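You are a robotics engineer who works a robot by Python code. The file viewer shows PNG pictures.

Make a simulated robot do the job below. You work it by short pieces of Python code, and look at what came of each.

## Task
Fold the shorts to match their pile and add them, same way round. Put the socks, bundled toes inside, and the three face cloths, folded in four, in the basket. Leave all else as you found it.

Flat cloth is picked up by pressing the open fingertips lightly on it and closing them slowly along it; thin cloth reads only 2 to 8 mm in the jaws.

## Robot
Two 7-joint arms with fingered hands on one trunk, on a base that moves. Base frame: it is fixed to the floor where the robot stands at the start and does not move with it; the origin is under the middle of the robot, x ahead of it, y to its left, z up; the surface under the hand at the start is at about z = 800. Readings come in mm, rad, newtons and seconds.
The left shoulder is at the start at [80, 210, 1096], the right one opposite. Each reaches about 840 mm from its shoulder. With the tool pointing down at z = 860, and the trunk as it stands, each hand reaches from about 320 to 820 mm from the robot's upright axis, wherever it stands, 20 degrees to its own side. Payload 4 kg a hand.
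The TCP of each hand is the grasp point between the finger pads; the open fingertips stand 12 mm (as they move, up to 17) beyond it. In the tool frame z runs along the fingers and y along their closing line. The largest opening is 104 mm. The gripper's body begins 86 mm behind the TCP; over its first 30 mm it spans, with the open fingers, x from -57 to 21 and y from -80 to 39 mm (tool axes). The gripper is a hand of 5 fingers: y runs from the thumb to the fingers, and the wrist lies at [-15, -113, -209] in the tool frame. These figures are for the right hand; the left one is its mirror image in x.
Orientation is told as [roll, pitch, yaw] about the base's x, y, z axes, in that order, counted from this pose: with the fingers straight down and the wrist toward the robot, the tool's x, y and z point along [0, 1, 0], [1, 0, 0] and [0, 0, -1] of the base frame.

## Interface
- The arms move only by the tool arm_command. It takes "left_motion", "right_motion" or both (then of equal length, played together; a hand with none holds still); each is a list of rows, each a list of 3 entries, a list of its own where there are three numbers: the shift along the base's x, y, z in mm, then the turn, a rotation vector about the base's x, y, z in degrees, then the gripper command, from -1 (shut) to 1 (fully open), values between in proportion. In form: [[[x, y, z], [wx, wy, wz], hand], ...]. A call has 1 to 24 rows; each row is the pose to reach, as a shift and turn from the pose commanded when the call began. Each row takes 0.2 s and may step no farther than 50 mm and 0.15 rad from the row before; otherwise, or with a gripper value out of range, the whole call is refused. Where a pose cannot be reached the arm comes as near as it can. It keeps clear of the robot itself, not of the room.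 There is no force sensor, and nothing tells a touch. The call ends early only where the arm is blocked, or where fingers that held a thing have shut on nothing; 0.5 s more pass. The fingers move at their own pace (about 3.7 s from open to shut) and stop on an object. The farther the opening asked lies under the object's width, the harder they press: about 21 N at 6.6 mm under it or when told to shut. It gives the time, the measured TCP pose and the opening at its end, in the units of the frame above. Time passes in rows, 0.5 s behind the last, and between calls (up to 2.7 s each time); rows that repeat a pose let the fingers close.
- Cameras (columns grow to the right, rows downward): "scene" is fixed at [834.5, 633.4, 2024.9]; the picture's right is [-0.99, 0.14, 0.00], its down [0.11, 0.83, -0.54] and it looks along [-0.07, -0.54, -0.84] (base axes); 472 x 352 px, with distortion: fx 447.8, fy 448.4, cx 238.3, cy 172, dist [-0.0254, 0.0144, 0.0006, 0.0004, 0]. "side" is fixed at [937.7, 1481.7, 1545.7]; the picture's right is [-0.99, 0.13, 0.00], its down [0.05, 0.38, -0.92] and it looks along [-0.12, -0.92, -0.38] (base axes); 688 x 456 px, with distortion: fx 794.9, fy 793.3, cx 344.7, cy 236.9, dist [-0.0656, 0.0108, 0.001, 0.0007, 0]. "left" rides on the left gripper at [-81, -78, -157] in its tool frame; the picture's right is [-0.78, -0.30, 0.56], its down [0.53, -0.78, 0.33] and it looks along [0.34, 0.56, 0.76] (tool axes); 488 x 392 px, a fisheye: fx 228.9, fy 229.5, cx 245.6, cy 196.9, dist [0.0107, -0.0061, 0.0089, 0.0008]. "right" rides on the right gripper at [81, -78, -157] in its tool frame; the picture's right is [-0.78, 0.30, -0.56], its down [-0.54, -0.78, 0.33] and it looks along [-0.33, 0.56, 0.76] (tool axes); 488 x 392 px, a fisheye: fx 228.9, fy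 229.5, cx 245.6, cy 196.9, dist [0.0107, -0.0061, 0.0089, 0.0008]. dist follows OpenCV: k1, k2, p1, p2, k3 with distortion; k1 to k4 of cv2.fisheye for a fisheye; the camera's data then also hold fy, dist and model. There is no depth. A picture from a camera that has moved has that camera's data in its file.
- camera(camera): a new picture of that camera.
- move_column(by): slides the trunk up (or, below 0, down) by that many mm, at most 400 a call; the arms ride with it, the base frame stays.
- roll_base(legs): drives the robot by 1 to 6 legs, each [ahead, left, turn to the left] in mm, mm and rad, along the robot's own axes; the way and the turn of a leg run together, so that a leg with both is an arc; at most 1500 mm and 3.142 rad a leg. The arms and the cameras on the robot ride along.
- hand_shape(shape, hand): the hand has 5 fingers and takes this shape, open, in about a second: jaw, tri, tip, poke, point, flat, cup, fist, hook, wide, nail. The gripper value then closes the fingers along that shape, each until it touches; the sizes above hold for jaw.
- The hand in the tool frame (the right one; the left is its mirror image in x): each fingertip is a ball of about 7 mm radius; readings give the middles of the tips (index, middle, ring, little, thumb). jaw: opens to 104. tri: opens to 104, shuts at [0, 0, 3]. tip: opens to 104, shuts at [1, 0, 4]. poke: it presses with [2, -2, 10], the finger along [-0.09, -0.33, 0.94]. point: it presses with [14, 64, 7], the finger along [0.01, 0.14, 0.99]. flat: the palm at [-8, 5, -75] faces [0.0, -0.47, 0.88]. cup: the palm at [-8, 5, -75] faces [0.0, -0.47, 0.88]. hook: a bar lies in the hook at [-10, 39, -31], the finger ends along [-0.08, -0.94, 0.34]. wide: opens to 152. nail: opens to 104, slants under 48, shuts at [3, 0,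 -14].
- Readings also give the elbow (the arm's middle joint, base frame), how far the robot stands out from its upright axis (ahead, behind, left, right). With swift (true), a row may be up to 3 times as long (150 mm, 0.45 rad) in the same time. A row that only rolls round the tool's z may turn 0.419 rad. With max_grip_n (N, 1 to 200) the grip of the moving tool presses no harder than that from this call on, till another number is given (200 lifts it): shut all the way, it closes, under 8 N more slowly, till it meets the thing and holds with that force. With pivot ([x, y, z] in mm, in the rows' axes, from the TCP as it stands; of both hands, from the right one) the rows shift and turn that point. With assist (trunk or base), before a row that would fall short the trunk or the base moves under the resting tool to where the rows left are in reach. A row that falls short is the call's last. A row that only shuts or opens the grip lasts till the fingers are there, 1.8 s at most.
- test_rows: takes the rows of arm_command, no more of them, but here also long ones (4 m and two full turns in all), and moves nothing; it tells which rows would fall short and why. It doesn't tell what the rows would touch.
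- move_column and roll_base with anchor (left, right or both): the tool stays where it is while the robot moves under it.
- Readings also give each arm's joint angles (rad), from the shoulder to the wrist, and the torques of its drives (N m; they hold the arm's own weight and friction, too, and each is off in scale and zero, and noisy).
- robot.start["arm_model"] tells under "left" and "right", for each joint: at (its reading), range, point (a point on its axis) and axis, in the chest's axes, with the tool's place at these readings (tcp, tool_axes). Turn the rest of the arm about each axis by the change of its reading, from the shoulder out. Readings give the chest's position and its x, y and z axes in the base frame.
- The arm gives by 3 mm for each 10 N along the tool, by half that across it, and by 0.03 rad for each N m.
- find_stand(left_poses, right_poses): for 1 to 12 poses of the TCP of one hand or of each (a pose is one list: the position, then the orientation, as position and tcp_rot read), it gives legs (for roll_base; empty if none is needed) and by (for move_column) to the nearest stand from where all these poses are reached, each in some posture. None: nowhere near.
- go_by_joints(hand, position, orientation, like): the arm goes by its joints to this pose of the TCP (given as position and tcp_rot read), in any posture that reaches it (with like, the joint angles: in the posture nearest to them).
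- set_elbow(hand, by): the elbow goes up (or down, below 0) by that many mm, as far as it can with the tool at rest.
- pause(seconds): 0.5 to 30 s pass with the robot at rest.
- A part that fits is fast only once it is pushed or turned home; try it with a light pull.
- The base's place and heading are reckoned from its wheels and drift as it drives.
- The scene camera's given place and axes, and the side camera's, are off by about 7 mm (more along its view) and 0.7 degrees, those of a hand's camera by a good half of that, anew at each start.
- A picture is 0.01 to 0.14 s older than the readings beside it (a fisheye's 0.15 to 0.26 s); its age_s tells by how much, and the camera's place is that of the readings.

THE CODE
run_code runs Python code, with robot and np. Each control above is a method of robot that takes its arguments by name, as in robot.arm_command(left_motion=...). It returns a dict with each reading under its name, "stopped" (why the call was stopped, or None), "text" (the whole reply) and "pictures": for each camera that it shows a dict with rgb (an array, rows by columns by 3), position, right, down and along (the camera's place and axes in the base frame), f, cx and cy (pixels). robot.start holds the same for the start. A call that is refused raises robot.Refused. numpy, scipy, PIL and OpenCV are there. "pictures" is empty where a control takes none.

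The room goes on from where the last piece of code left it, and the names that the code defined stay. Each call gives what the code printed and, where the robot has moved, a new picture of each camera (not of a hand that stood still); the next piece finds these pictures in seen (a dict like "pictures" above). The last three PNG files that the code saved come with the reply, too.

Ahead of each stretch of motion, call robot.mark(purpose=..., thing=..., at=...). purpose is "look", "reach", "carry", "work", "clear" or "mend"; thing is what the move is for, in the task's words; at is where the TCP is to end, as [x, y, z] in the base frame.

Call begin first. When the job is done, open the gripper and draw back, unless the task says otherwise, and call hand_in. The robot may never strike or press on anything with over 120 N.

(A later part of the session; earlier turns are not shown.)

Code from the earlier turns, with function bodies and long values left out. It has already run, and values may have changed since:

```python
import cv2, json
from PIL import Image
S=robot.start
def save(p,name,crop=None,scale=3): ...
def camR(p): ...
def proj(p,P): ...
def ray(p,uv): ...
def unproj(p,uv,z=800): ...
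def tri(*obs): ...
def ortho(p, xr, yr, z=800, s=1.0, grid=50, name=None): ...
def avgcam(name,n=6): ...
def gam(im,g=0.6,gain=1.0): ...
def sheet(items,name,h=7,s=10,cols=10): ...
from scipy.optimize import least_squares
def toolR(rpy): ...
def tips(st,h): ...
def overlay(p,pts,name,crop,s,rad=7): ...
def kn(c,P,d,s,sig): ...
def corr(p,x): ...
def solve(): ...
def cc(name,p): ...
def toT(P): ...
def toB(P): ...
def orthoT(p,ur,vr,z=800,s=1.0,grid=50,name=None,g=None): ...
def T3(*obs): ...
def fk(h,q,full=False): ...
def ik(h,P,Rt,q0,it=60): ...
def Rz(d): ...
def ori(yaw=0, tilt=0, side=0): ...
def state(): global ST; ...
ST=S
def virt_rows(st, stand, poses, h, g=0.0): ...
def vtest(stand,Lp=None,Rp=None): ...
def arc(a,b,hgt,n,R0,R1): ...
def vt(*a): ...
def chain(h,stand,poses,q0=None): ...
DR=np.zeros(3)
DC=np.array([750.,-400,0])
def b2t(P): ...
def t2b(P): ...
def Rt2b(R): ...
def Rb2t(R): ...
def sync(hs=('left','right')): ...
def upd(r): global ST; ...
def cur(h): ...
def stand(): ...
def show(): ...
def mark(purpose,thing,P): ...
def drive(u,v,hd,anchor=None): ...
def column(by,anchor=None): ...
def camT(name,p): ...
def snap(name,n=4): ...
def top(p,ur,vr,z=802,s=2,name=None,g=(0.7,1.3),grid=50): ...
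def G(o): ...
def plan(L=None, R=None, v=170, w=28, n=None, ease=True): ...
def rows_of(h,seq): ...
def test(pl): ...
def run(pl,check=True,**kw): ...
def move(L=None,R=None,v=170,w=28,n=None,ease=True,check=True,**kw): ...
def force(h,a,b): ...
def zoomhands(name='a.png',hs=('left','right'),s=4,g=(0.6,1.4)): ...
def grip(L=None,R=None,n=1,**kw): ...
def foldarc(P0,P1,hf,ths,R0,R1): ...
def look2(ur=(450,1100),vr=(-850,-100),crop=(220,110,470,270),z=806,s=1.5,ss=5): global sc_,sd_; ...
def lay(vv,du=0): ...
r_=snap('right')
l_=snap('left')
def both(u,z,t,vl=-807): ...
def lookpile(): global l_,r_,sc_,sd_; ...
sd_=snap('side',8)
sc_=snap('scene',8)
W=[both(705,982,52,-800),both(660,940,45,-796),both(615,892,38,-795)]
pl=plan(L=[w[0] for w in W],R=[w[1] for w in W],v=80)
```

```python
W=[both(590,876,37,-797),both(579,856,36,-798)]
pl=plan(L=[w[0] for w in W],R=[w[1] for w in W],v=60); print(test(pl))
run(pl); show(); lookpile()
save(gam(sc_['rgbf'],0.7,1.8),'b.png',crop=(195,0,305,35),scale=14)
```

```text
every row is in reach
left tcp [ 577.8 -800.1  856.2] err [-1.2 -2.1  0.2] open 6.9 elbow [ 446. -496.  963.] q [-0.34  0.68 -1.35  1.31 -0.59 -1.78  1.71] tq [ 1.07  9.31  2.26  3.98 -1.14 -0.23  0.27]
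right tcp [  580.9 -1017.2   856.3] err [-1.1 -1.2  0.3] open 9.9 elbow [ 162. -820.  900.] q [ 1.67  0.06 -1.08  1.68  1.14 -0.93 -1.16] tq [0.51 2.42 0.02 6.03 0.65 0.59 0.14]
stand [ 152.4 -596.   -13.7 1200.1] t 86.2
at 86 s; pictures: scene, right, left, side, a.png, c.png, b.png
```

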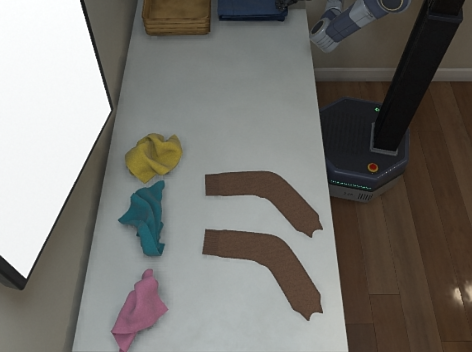

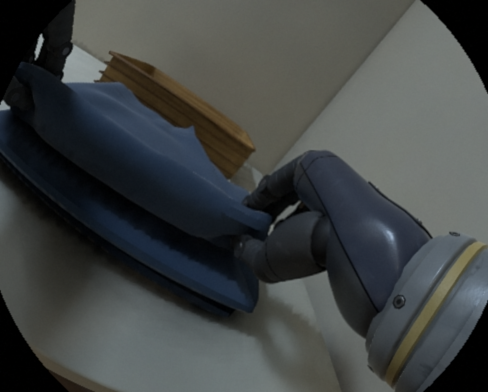

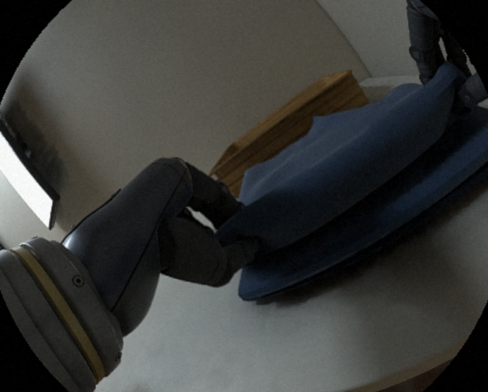

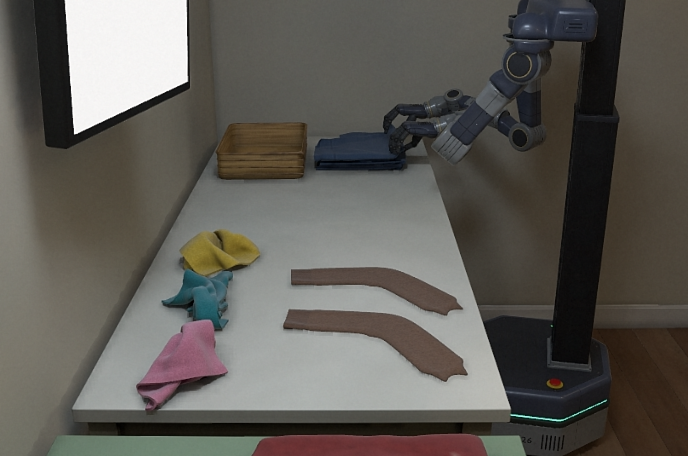

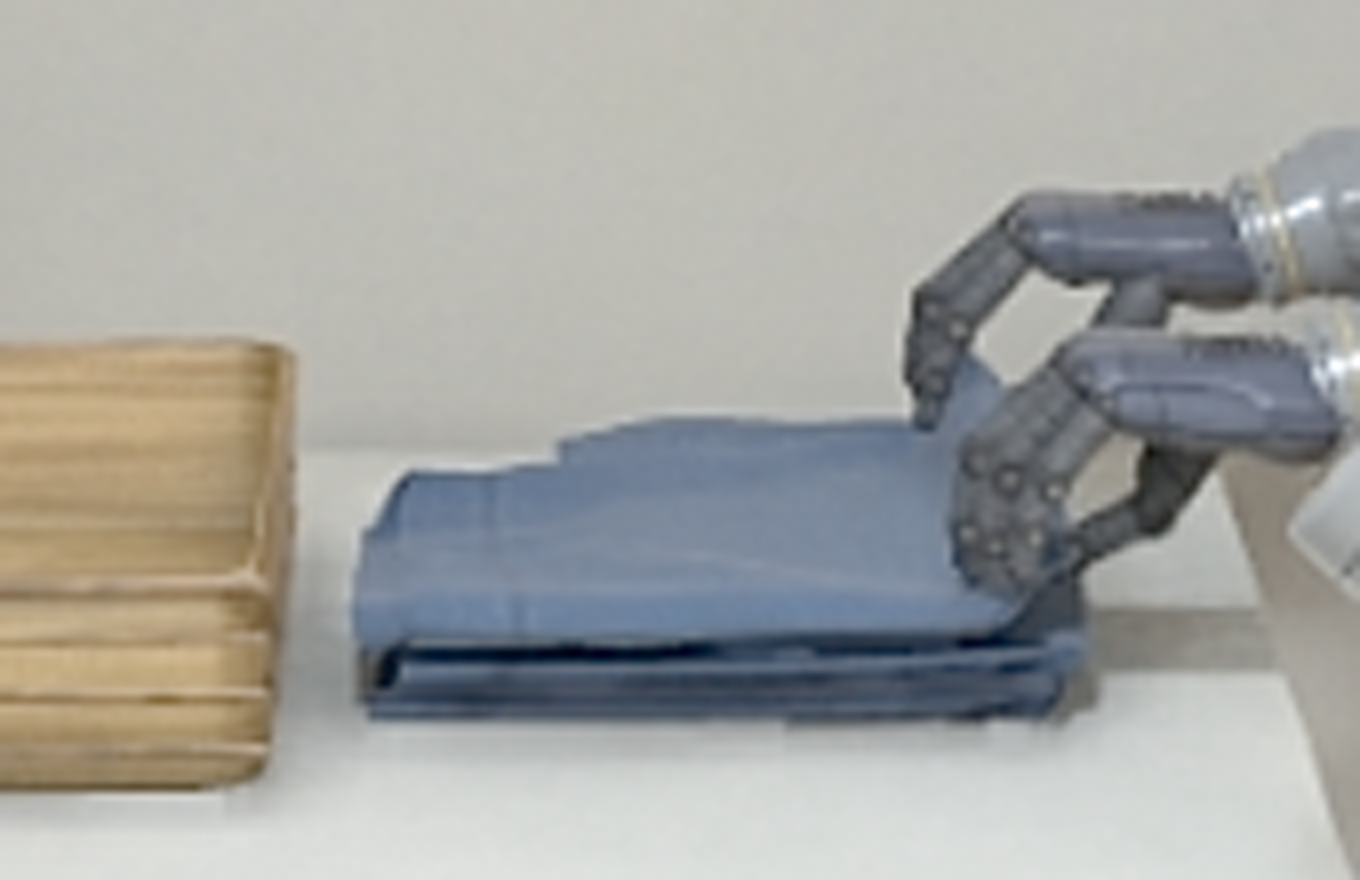

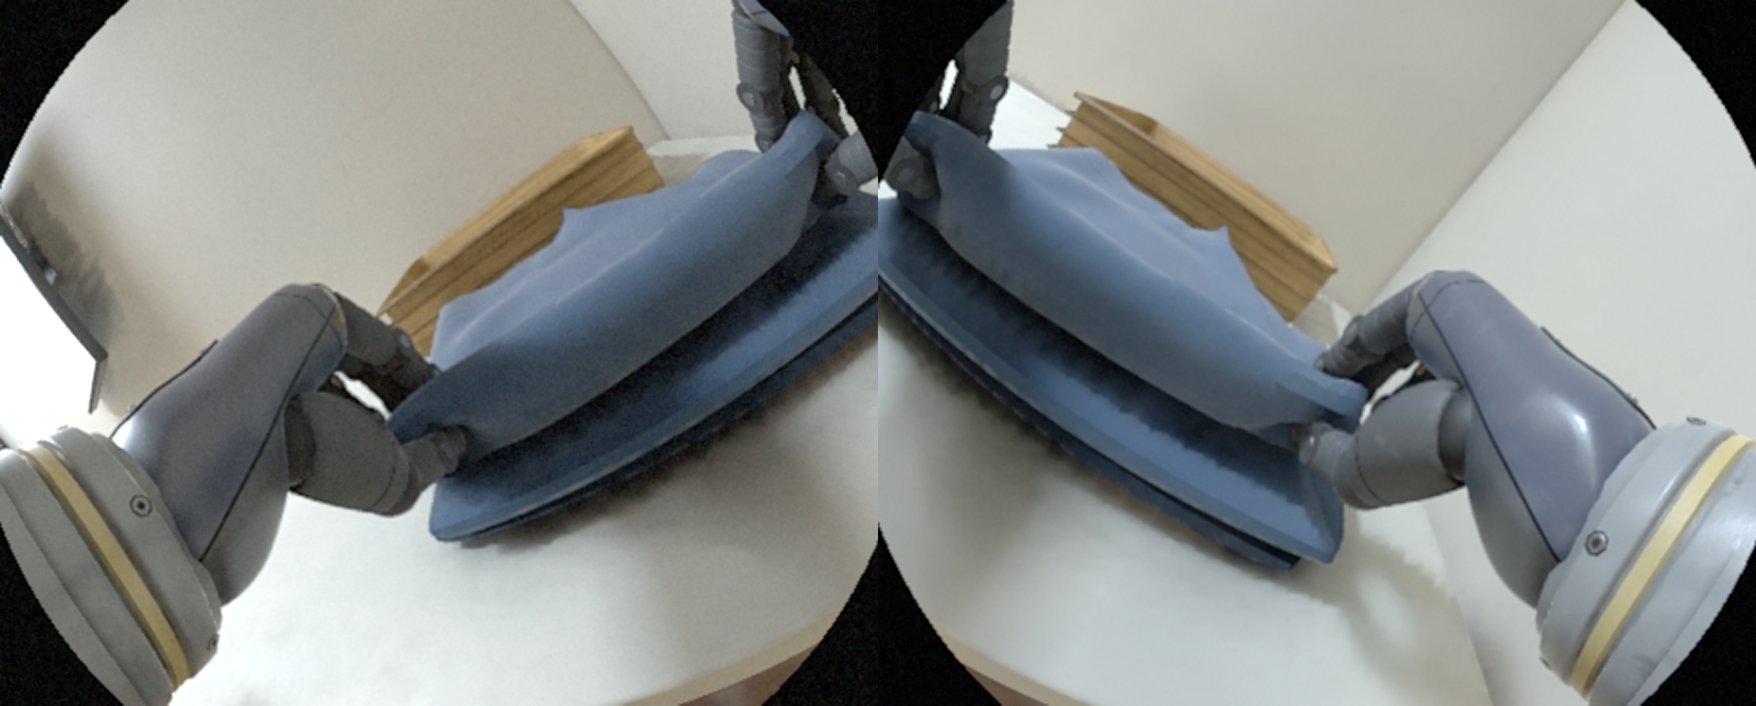

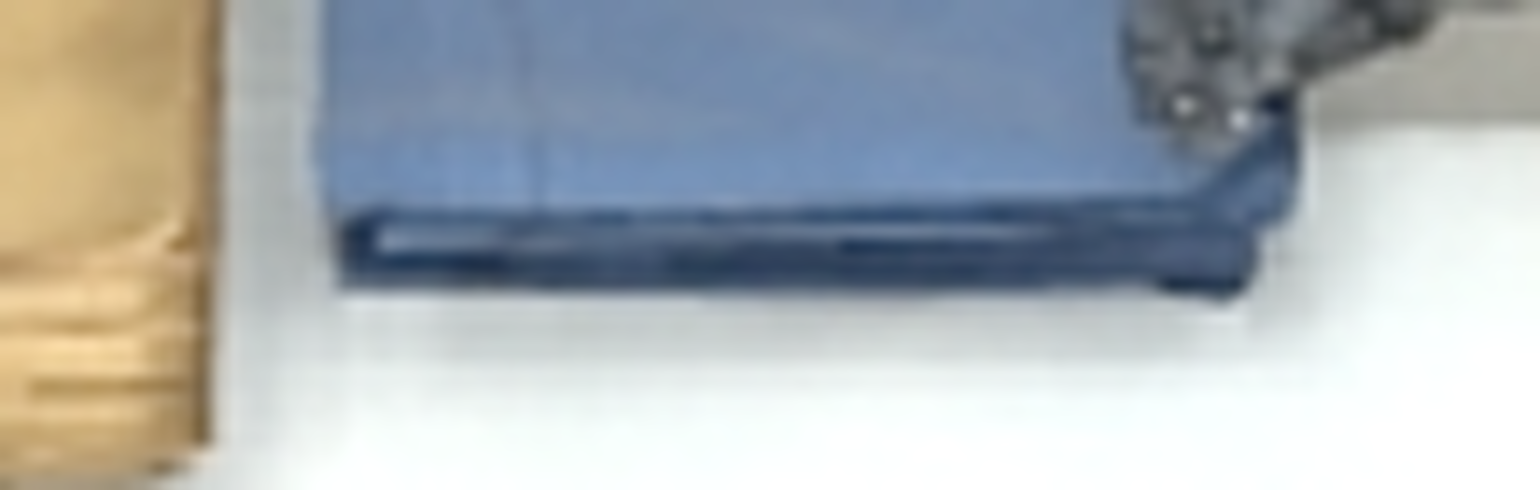

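```python
mark('clear','shorts',(520,-790,960))
grip(L=46,R=46)
W=[both(550,868,36,-798),both(522,905,30,-798),both(515,975,12,-790)]
pl=plan(L=[w[0] for w in W],R=[w[1] for w in W],v=110); print(test(pl))
run(pl); show(); lookpile()
a=top(l_,(480,900),(-1150,-700),z=835,s=1.8,g=(0.6,1.7)); b=top(r_,(480,900),(-1150,-700),z=835,s=1.8,g=(0.6,1.7))
Image.fromarray(np.hstack([a,b])).save('b.png')
```

```text
every row is in reach
left tcp [ 514.2 -792.2  975.8] err [-0.8 -2.2  0.8] open 46.9 elbow [ 368. -557.  952.] q [-0.83  0.66 -0.39  1.66 -0.68 -2.02  1.02] tq [ 1.82 10.27  0.39  3.67 -0.91  0.52  0.35]
right tcp [  517.1 -1009.2   975.3] err [-0.9 -1.2  0.3] open 46.9 elbow [ 174. -956.  932.] q [ 1.28  0.52 -0.8   2.06  0.84 -1.55 -0.29] tq [0.91 6.05 1.18 3.47 0.43 1.24 0.04]
stand [ 152.4 -596.   -13.7 1200. ] t 89.9
at 90 s; pictures: scene, right, left, side, a.png, c.png, b.png
```

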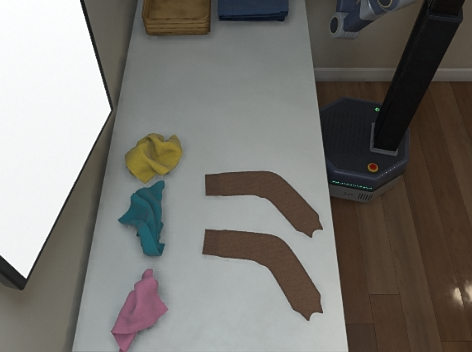

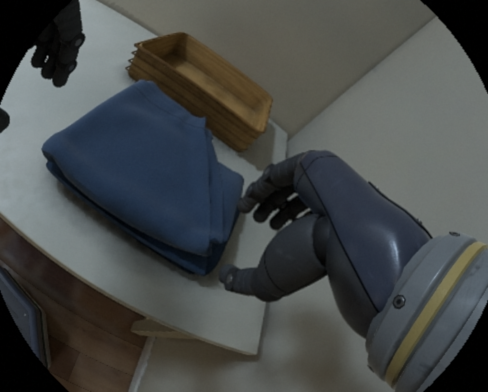

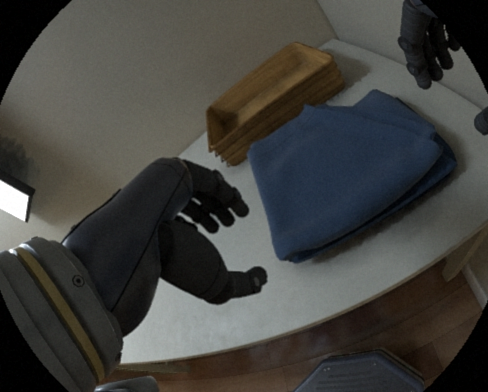

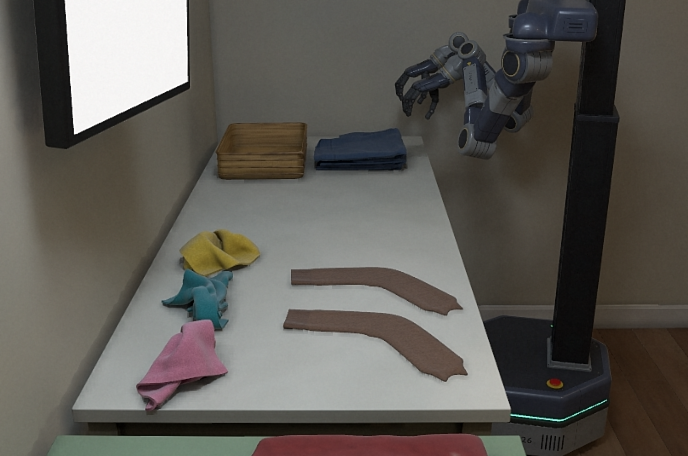

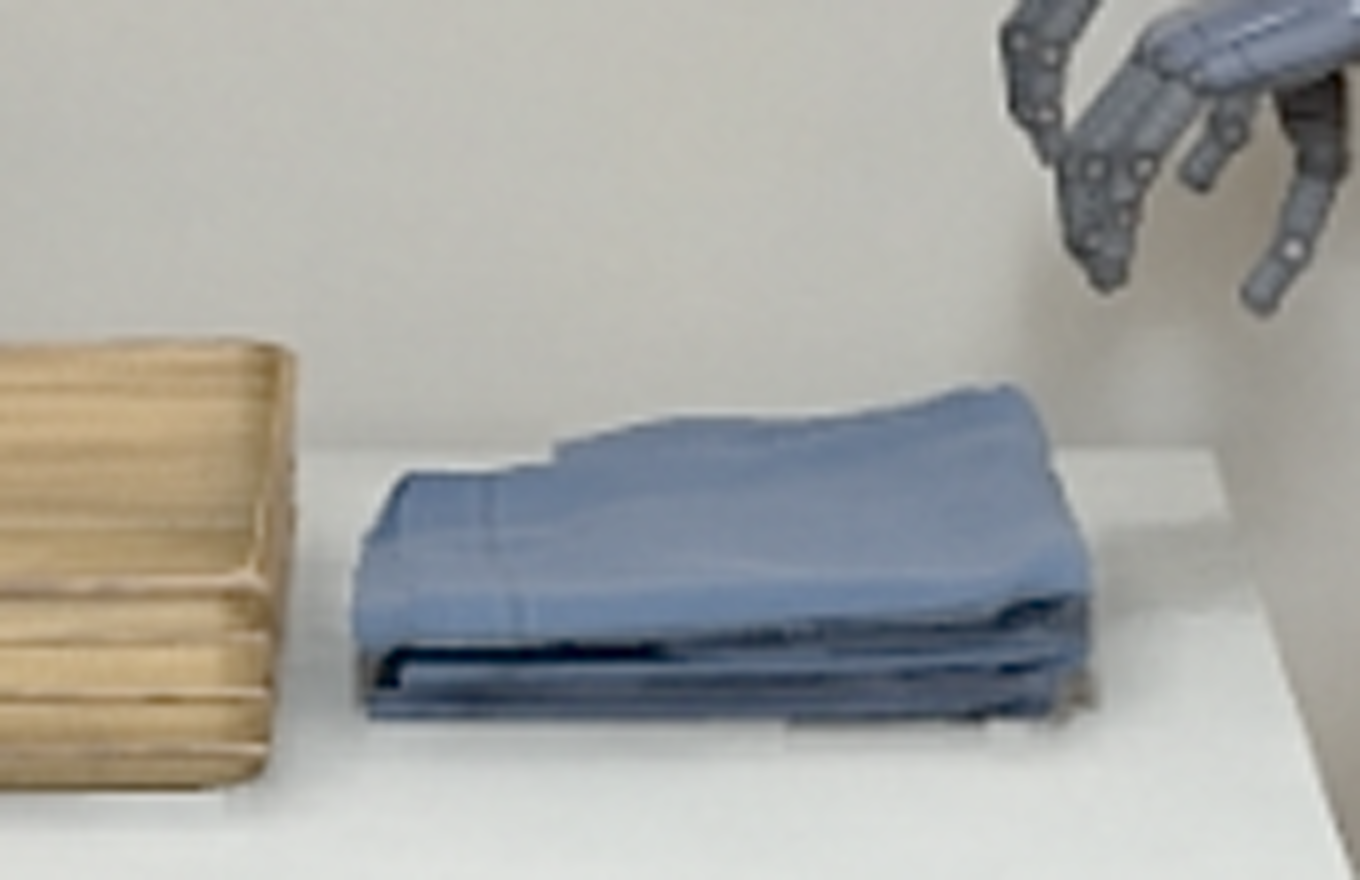

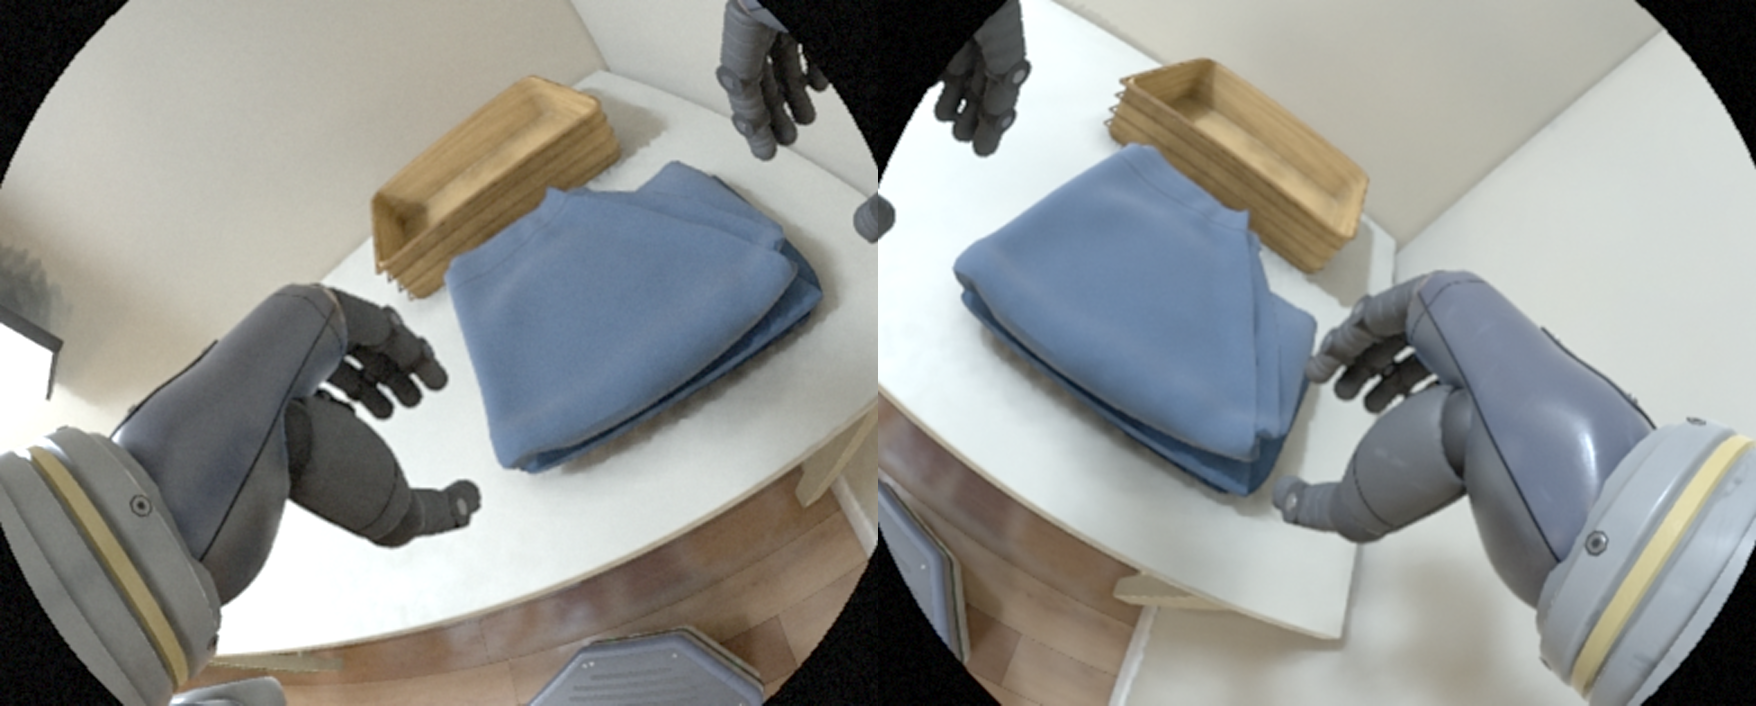

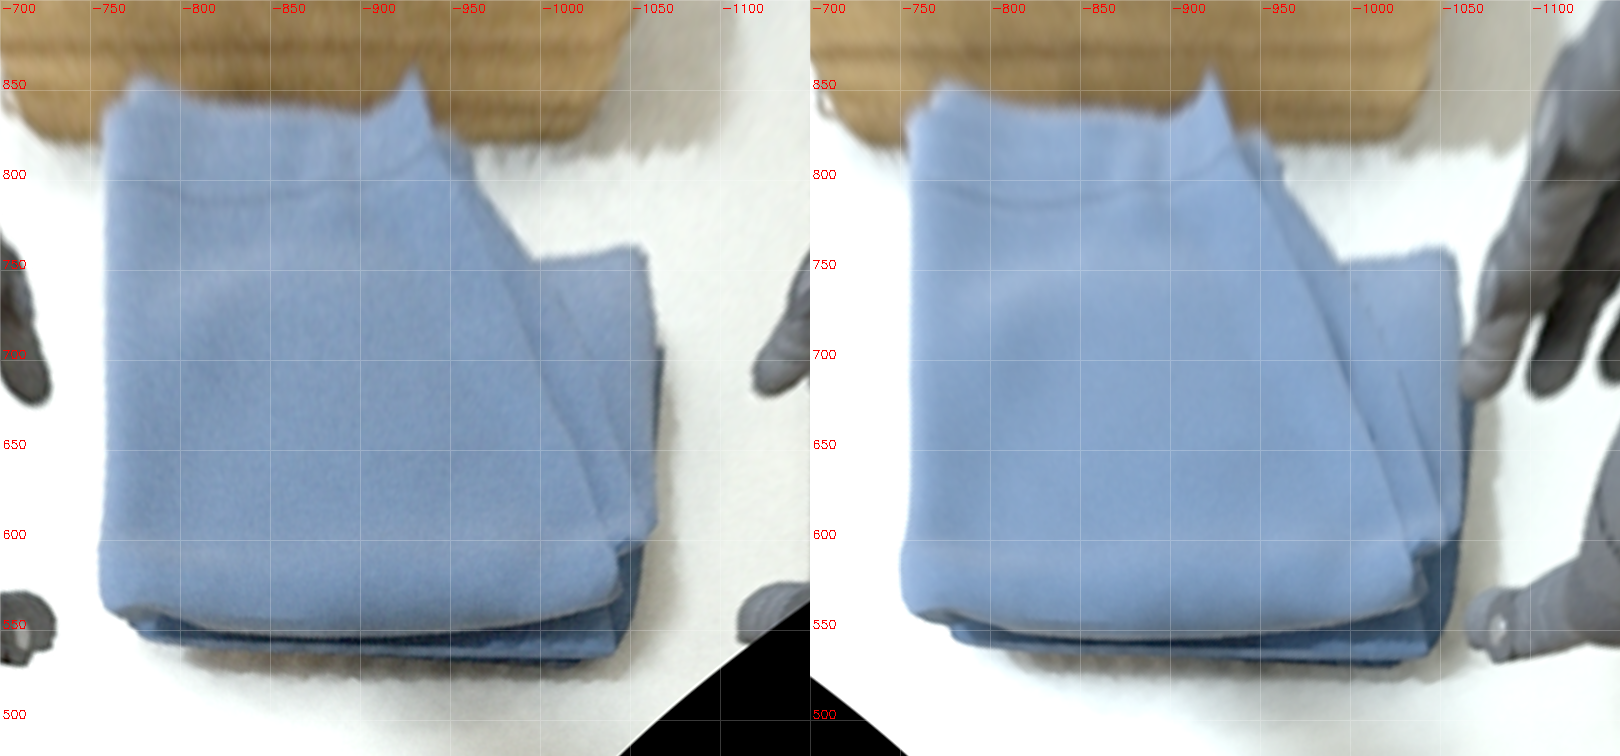

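```python
sc_=snap('scene',8); sd_=snap('side',8)
im=top(sc_,(440,920),(-120,520),z=803,s=2.4,name='a.png',g=(0.8,1.3))
raw=ortho(sc_,(440,920),(-120,520),803,2,0)
f=raw.astype(float); m=((f[...,0]-f[...,2])>12)&(f.sum(2)<400); m[int((920-470)*2):]=0
n,lab,stats,cen=cv2.connectedComponentsWithStats(m.astype(np.uint8))
SK=[]
for i in np.argsort(-stats[1:,4])[:2]+1:
    c=max(cv2.findContours((lab==i).astype(np.uint8),cv2.RETR_EXTERNAL,cv2.CHAIN_APPROX_NONE)[0],key=len)[:,0]
    SK.append(np.c_[920-c[:,1]/2,520-c[:,0]/2])
SK.sort(key=lambda a:-a[:,1].mean())
from scipy.spatial import cKDTree
tr=cKDTree(SK[0]); c2=SK[1].mean(0)
def xf(x,P): return (P-c2)@Rz(x[2])[:2,:2].T+c2+x[:2]
s=least_squares(lambda x:tr.query(xf(x,SK[1]))[0],[0,210,-8]); SX=s.x; print(SX,np.sqrt(np.mean(s.fun**2)))
print(xf(SX,np.array([[853,17],[823,17],[514,184],[535,150],[640,-45]])))
print('basket corners',T3((l_,(375/1.8,198/1.8)),(r_,((1125-878)/1.8,80/1.8))) , tri((l_,(375/1.8,198/1.8)),(r_,((1125-878)/1.8,80/1.8))))
top(r_,(820,1200),(-1120,-620),z=883,s=2,g=(0.6,1.5),name='b.png');
```

```text
[  4.16 220.2   -9.02] 0.6416376186484221
[[849.12 209.27]
 [819.49 213.98]
 [540.51 427.38]
 [555.92 390.51]
 [629.03 181.45]]
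basket corners (array([ 680.4, -756.6, 1043.7]), [15.4, 15.4]) (array([ 571.15, -842.18, 1043.68]), [15.4, 15.4])
at 90 s; pictures: a.png, b.png
```

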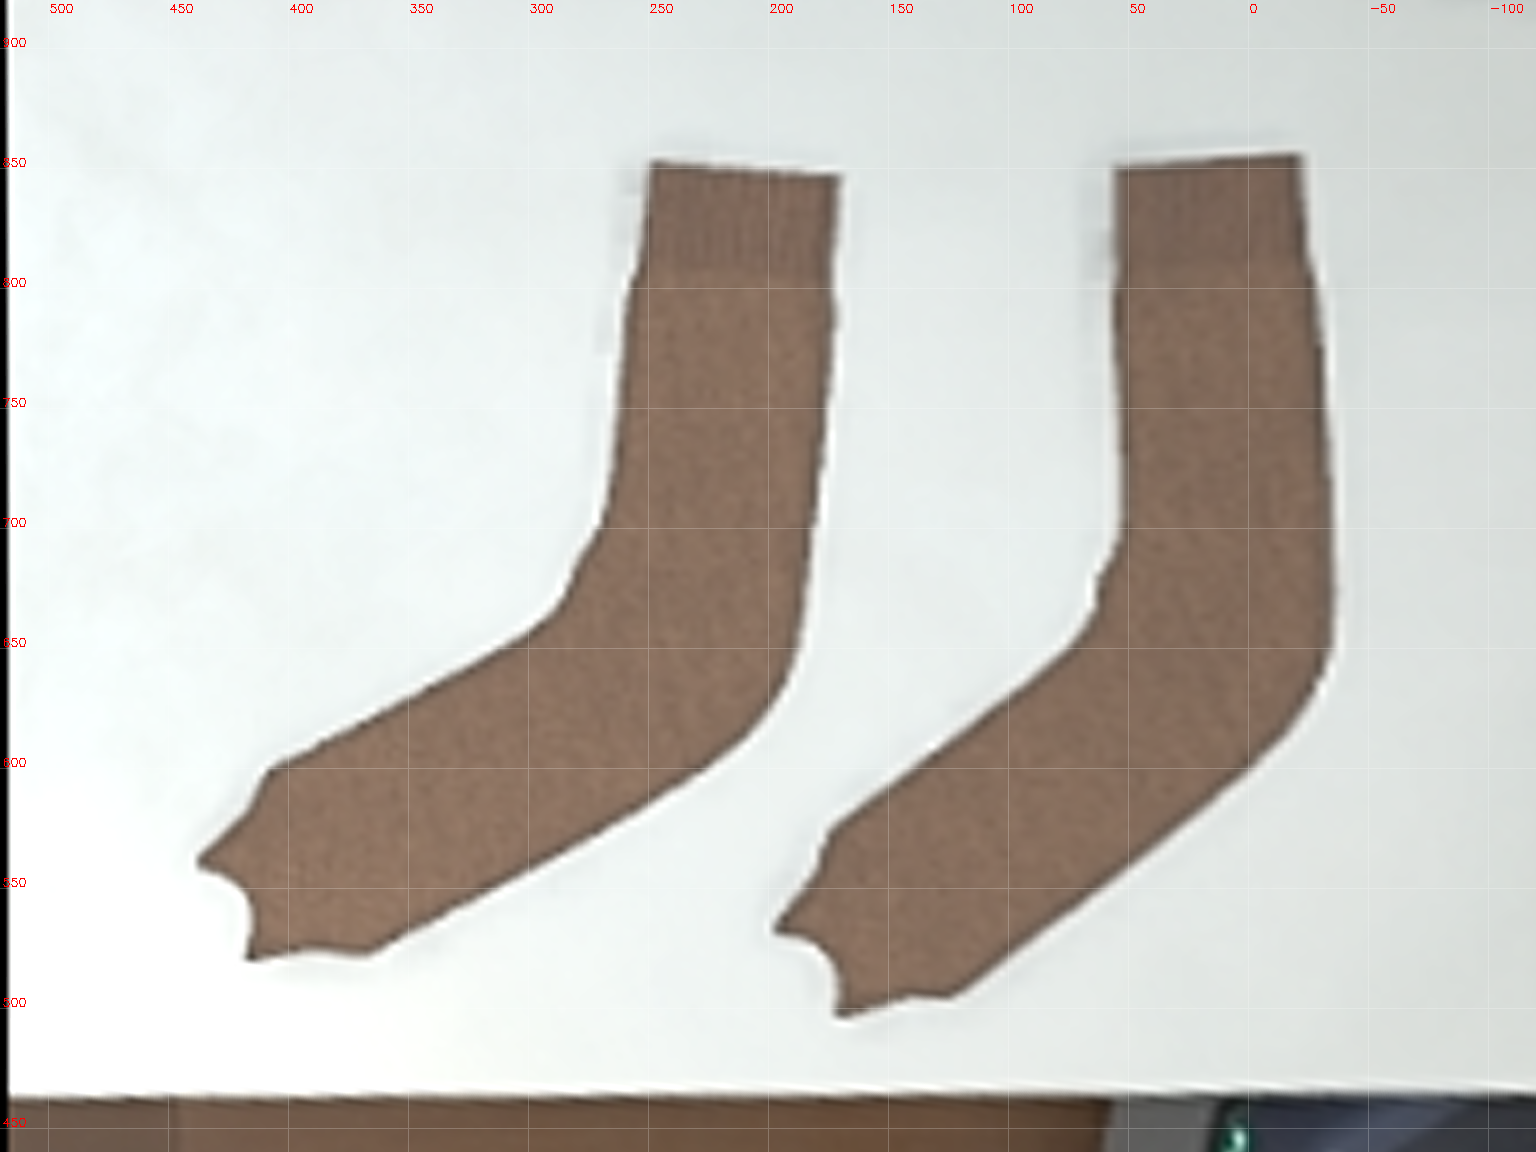

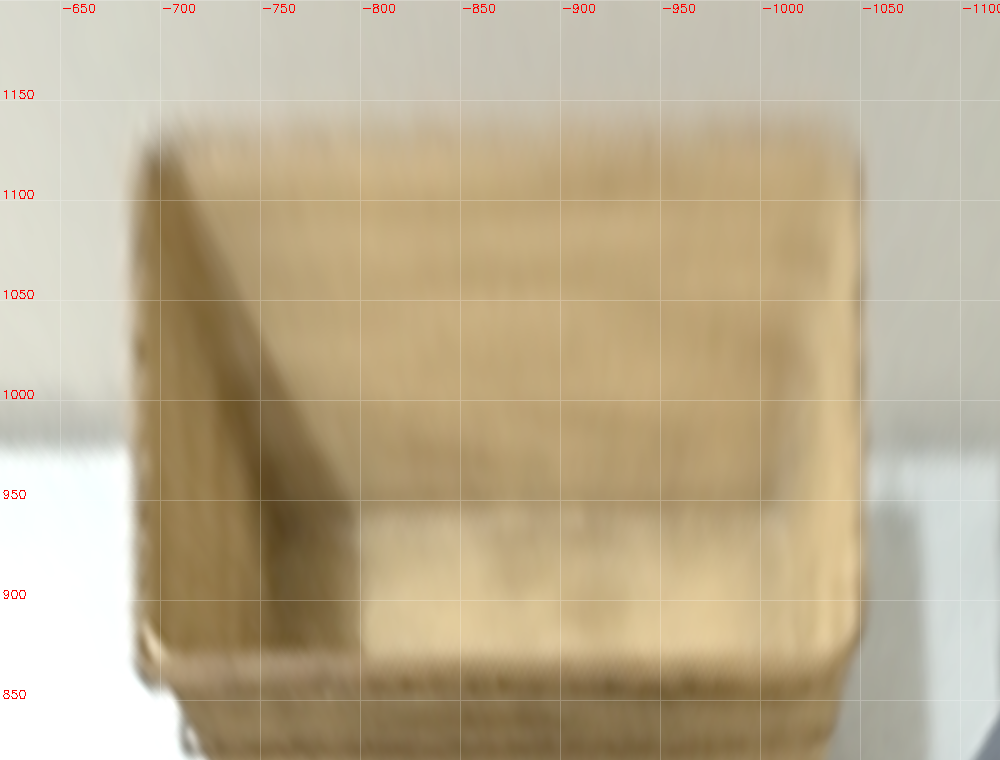

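```python
Lp=[((540,150,811),ori(-53)),((545,260,920),ori(-58)),((560,390,815),ori(-62)),((600,320,880),ori(-62,-20)),((630,260,830),ori(-62,-40)),((600,310,812),ori(-62)),((650,240,900),ori(-35,-20)),((730,225,845),ori(-7,-40)),((560,300,950),ori(-30))]
Rp=[((820,17,811),ori(2)),((820,100,920),ori(-2)),((817,214,815),ori(-7)),((800,50,900),ori(0)),((800,20,900),ori(0)),((800,20,900),ori(0)),((800,0,900),ori(0)),((800,-20,900),ori(0)),((720,220,880),ori(-7,30))]
for std in [(170,130,10,1200),(150,150,0,1200),(170,100,20,1200),(200,130,10,1200),(130,200,0,1200)]:
    print(std,vt(std,Lp,Rp))
    for h,pp in(('left',Lp),('right',Rp)):
        print('  ',h,[tuple(pts[3].round().astype(int).tolist())+(round(e),) for q,e,a,pts in chain(h,std,pp,S[h+'_joint angles'])])
```

```text
(170, 130, 10, 1200) every row is in reach
   left [(228, 353, 900, 0), (291, 359, 911, 0), (272, 373, 907, 0), (354, 370, 938, 0), (401, 334, 970, 0), (285, 368, 910, 0), (393, 340, 963, 0), (486, 299, 1095, 0), (297, 360, 913, 0)]
   right [(478, -197, 1016, 0), (535, -150, 1064, 0), (540, -39, 1048, 0), (502, -192, 1042, 0), (488, -210, 1039, 0), (488, -210, 1039, 0), (479, -221, 1037, 0), (470, -230, 1036, 0), (489, -69, 983, 0)]
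(150, 150, 0, 1200) every row is in reach
   left [(233, 363, 899, 0), (295, 360, 907, 0), (275, 371, 903, 0), (360, 387, 932, 0), (412, 352, 963, 0), (285, 380, 906, 0), (404, 361, 957, 0), (490, 316, 1062, 0), (302, 378, 909, 0)]
   right [(458, -169, 1042, 0), (499, -126, 1092, 0), (495, 2, 1078, 0), (473, -174, 1071, 0), (463, -191, 1069, 0), (463, -191, 1069, 0), (455, -203, 1067, 0), (448, -213, 1066, 0), (458, -65, 1008, 0)]
(170, 100, 20, 1200) left hand would fall short: row 8 (row 8: joint 4 at its end (1 is at the shoulder); short by 13.0 mm and 0.07 rad; another posture of the arm reaches the last pose; with assist the robot looks for a place from which the rows are in reach)
   left [(218, 329, 903, 0), (281, 350, 922, 0), (266, 374, 920, 0), (341, 366, 957, 0), (390, 323, 995, 0), (281, 363, 923, 0), (378, 333, 983, 0), (455, 288, 1113, 18), (283, 356, 923, 0)]
   right [(490, -208, 1000, 0), (556, -158, 1047, 0), (563, -53, 1033, 0), (519, -200, 1024, 0), (504, -217, 1021, 0), (504, -217, 1021, 0), (494, -228, 1019, 0), (484, -238, 1018, 0), (506, -69, 969, 0)]
(200, 130, 10, 1200) every row is in reach
   left [(230, 358, 900, 0), (297, 356, 905, 0), (280, 363, 902, 0), (363, 397, 930, 0), (420, 365, 960, 0), (285, 381, 904, 0), (413, 378, 956, 0), (496, 329, 1045, 0), (304, 386, 909, 0)]
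   right [(488, -207, 1005, 0), (554, -158, 1051, 0), (563, -53, 1035, 0), (517, -200, 1029, 0), (502, -217, 1026, 0), (502, -217, 1026, 0), (491, -228, 1025, 0), (481, -237, 1024, 0), (505, -69, 970, 0)]
(130, 200, 0, 1200) left hand would fall short: row 8 (row 8: joint 4 at its end (1 is at the shoulder); short by 3.0 mm and 0.017 rad; another posture of the arm reaches the last pose; with assist the robot looks for a place from which the rows are in reach)
   left [(252, 401, 903, 0), (293, 404, 912, 0), (256, 419, 904, 0), (357, 407, 940, 0), (410, 362, 984, 0), (281, 415, 909, 0), (398, 371, 971, 0), (482, 328, 1111, 8), (298, 399, 914, 0)]
   right [(436, -129, 1047, 0), (473, -98, 1094, 0), (479, 18, 1075, 0), (446, -142, 1075, 0), (436, -157, 1073, 0), (436, -157, 1073, 0), (429, -166, 1072, 0), (422, -174, 1072, 0), (422, -55, 995, 0)]
at 90 s; pictures: scene, side
```

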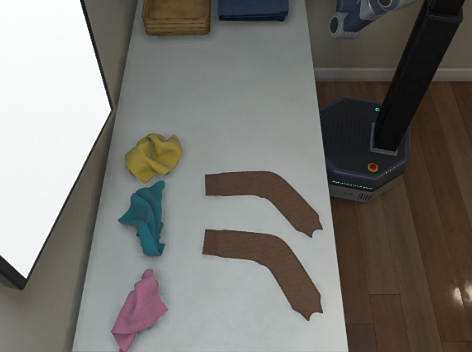

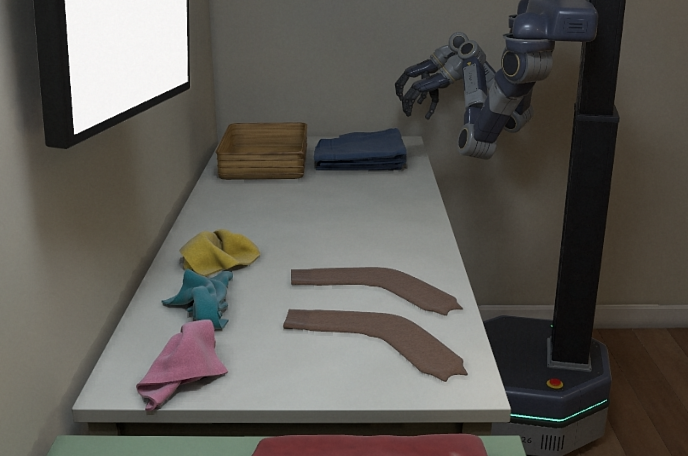

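```python
mark('reach','socks',(540,146,811))
drive(185,140,3)
pl=plan(L=[((545,110,900),ori(-35,3),44),((540,146,850),ori(-53,1),44)],R=[((760,-50,910),ori(3,3),44),((817,19,850),ori(2,1),44)],v=220,w=36); print(test(pl))
run(pl); show()
l_=snap('left'); r_=snap('right')
a=top(l_,(440,900),(-100,300),z=803,s=2,g=(0.7,1.4)); b=top(r_,(500,960),(-100,300),z=803,s=2,g=(0.7,1.4))
for im,u1 in((a,900),(b,960)):
    for c in SK:
        for p in c[::6]: cv2.circle(im,(int((300-p[1])*2),int((u1-p[0])*2)),1,(0,255,0),-1)
Image.fromarray(np.hstack([a,b])).save('a.png')
```

```text
every row is in reach
left tcp [540.9 146.5 849.7] err [ 0.9  0.5 -0.3] open 44.9 elbow [246. 354. 900.] q [-0.36  0.06 -0.12  2.    0.31 -1.46 -0.45] tq [1.7  5.46 0.04 5.45 0.37 0.6  0.35]
right tcp [817.8  19.3 849.8] err [ 0.8  0.3 -0.2] open 44.9 elbow [ 454. -155.  977.] q [ 0.43  0.77 -0.92  1.3   0.28 -1.2   0.52] tq [ 0.52 11.27  2.57  5.53 -0.37  0.9   0.08]
stand [ 180.   141.7    3.7 1200.7] t 97.4
at 97 s; pictures: scene, right, left, side, a.png
```

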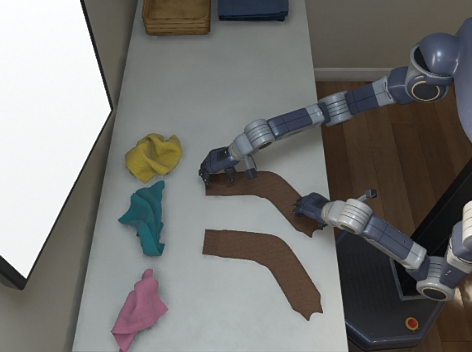

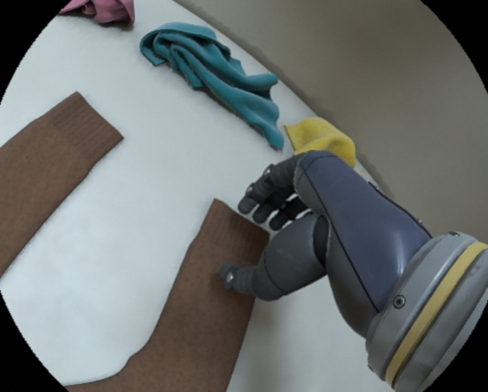

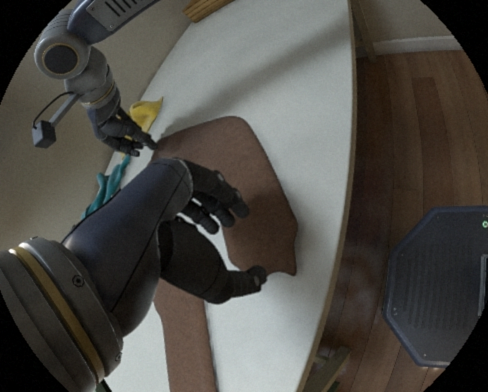

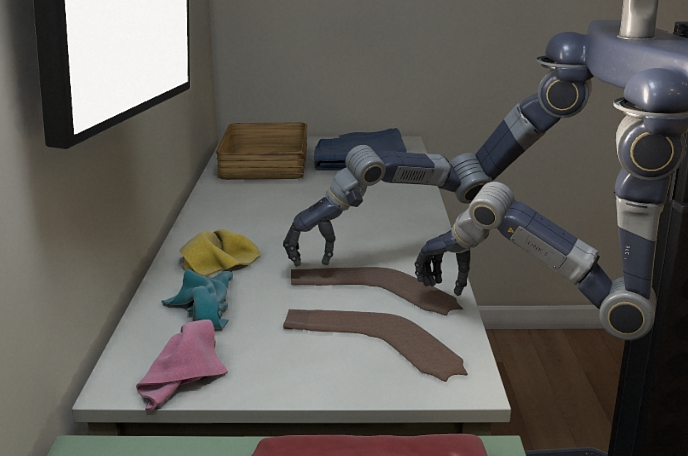

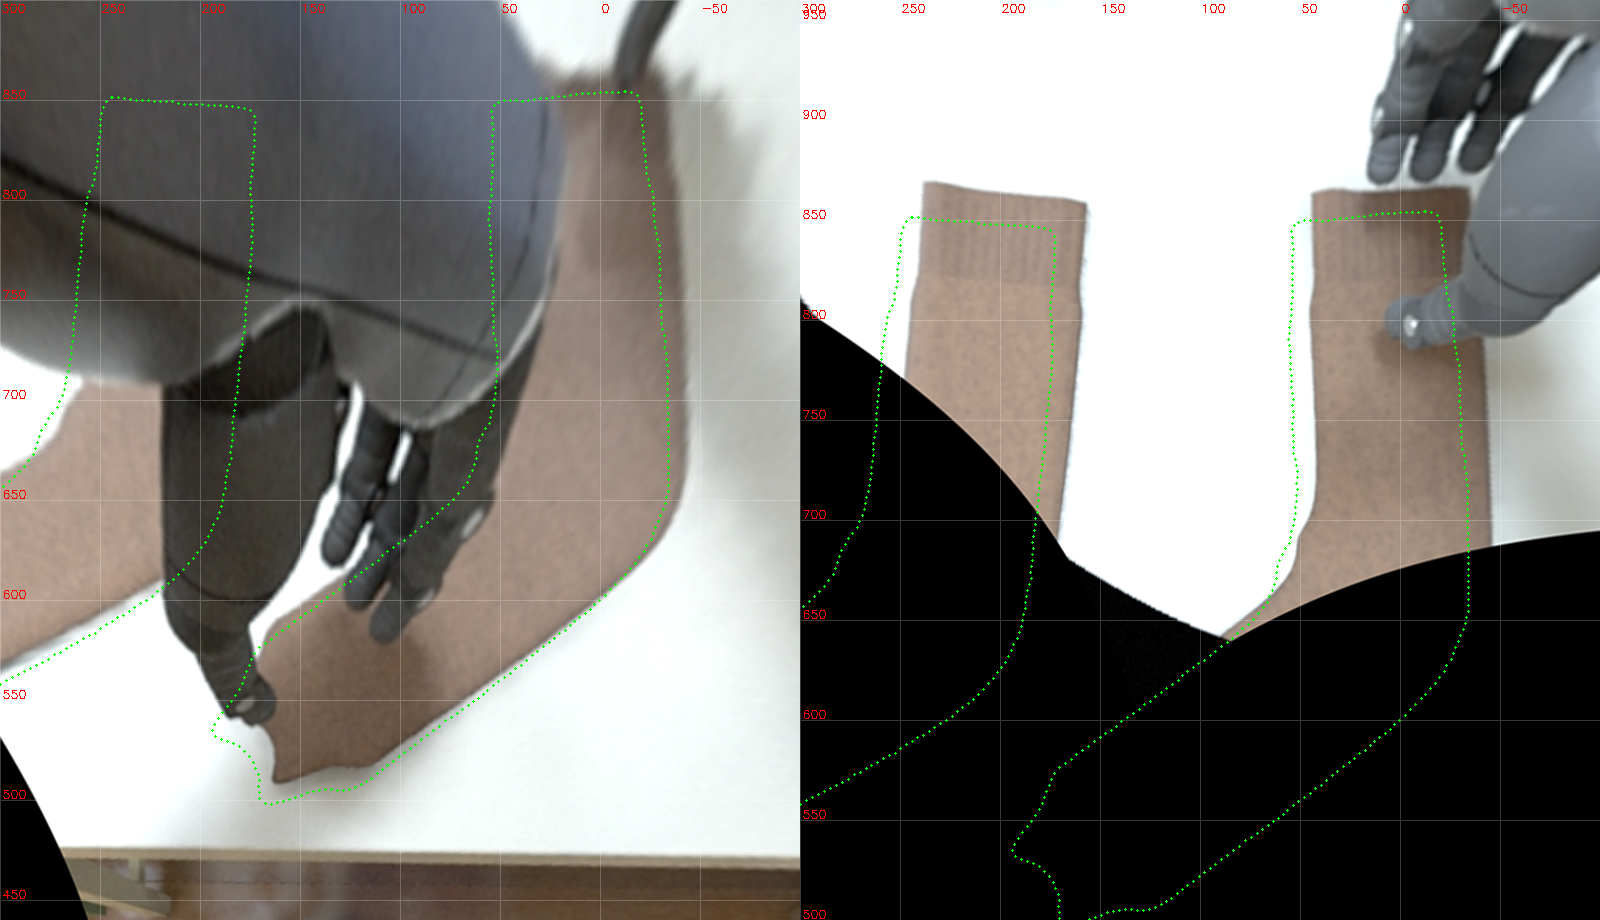

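```python
def fixdrift(pairs,rot=None):
    A=np.array([p[0] for p in pairs],float); Bq=np.array([p[1] for p in pairs],float)
    a=A-A.mean(0); b=Bq-Bq.mean(0)
    th=np.degrees(np.arctan2((a[:,0]*b[:,1]-a[:,1]*b[:,0]).sum(),(a*b).sum())) if rot is None else rot
    R=Rz(th)[:2,:2]; t=Bq.mean(0)-R@A.mean(0)
    DR[:2]=R@(DC[:2]+DR[:2])+t-DC[:2]; DR[2]+=th
    print('drift',DR,'res',np.abs(A@R.T+t-Bq).max())
fixdrift([((866,235),(853.5,249)),((856,157),(846.7,171)),((862,45),(851.5,56)),((864,-33),(855.5,-21)),((508,163),(496.4,171))],rot=0.7)
def pinch(L=None,R=None,z=810.0,v=60,wait=3):
    # L,R = (u,v,Rmat,opening): go down on the cloth, then close along it
    kw={k:[((a[0],a[1],z+14),a[2],a[3]),((a[0],a[1],z),a[2],a[3])] for k,a in(('L',L),('R',R)) if a is not None}
    pl=plan(v=v,**kw)
    for h in pl:
        P,Rm,g=pl[h][-1]; o=(g+1)*52
        pl[h]+=[(P,Rm,g)]+[(P,Rm,G(x)) for x in (o*.6,o*.3,0)]+[(P,Rm,-1.0)]*wait
    r=run(pl); return r
mark('reach','socks',(540,146,811))
pinch(L=(540,146,ori(-53,1),44),R=(817,19,ori(2,1),44)); show(); print(ST['left_fingertips'],ST['right_fingertips'])
zoomhands('c.png'); look2(ur=(440,920),vr=(-120,520),crop=(270,220,490,400),z=803,s=2)
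```

```text
drift [ 0.79 11.4   0.7 ] res 1.717497282419572
left tcp [539.9 145.6 812.6] err [-0.1 -0.4  2.6] open 6.6 elbow [227. 361. 900.] q [-0.36  0.04 -0.13  1.87  0.33 -1.32 -0.49] tq [ 1.93  3.92  0.5   3.18 -0.37  0.11  0.16]
right tcp [817.6  20.6 813.1] err [0.6 1.6 3.1] open 4.6 elbow [ 441. -145.  971.] q [ 0.43  0.74 -0.91  1.19  0.26 -1.08  0.51] tq [ 0.98  9.15  1.7   3.07 -0.35 -0.03  0.05]
stand [ 169.2  146.1    4.4 1200.8] t 101.7
[[-3.8, 10.3, 4.4], [10.5, 7.2, 2.7], [26.2, 2.7, 0.2], [42.7, 4.3, -11.9], [-1.6, -3.6, -0.5]] [[5.0, 9.5, 3.8], [-10.9, 7.5, 2.2], [-27.8, 4.1, 0.3], [-43.0, 6.3, -11.5], [1.2, -3.7, -0.2]]
at 102 s; pictures: scene, right, left, side, c.png, a.png, b.png
```

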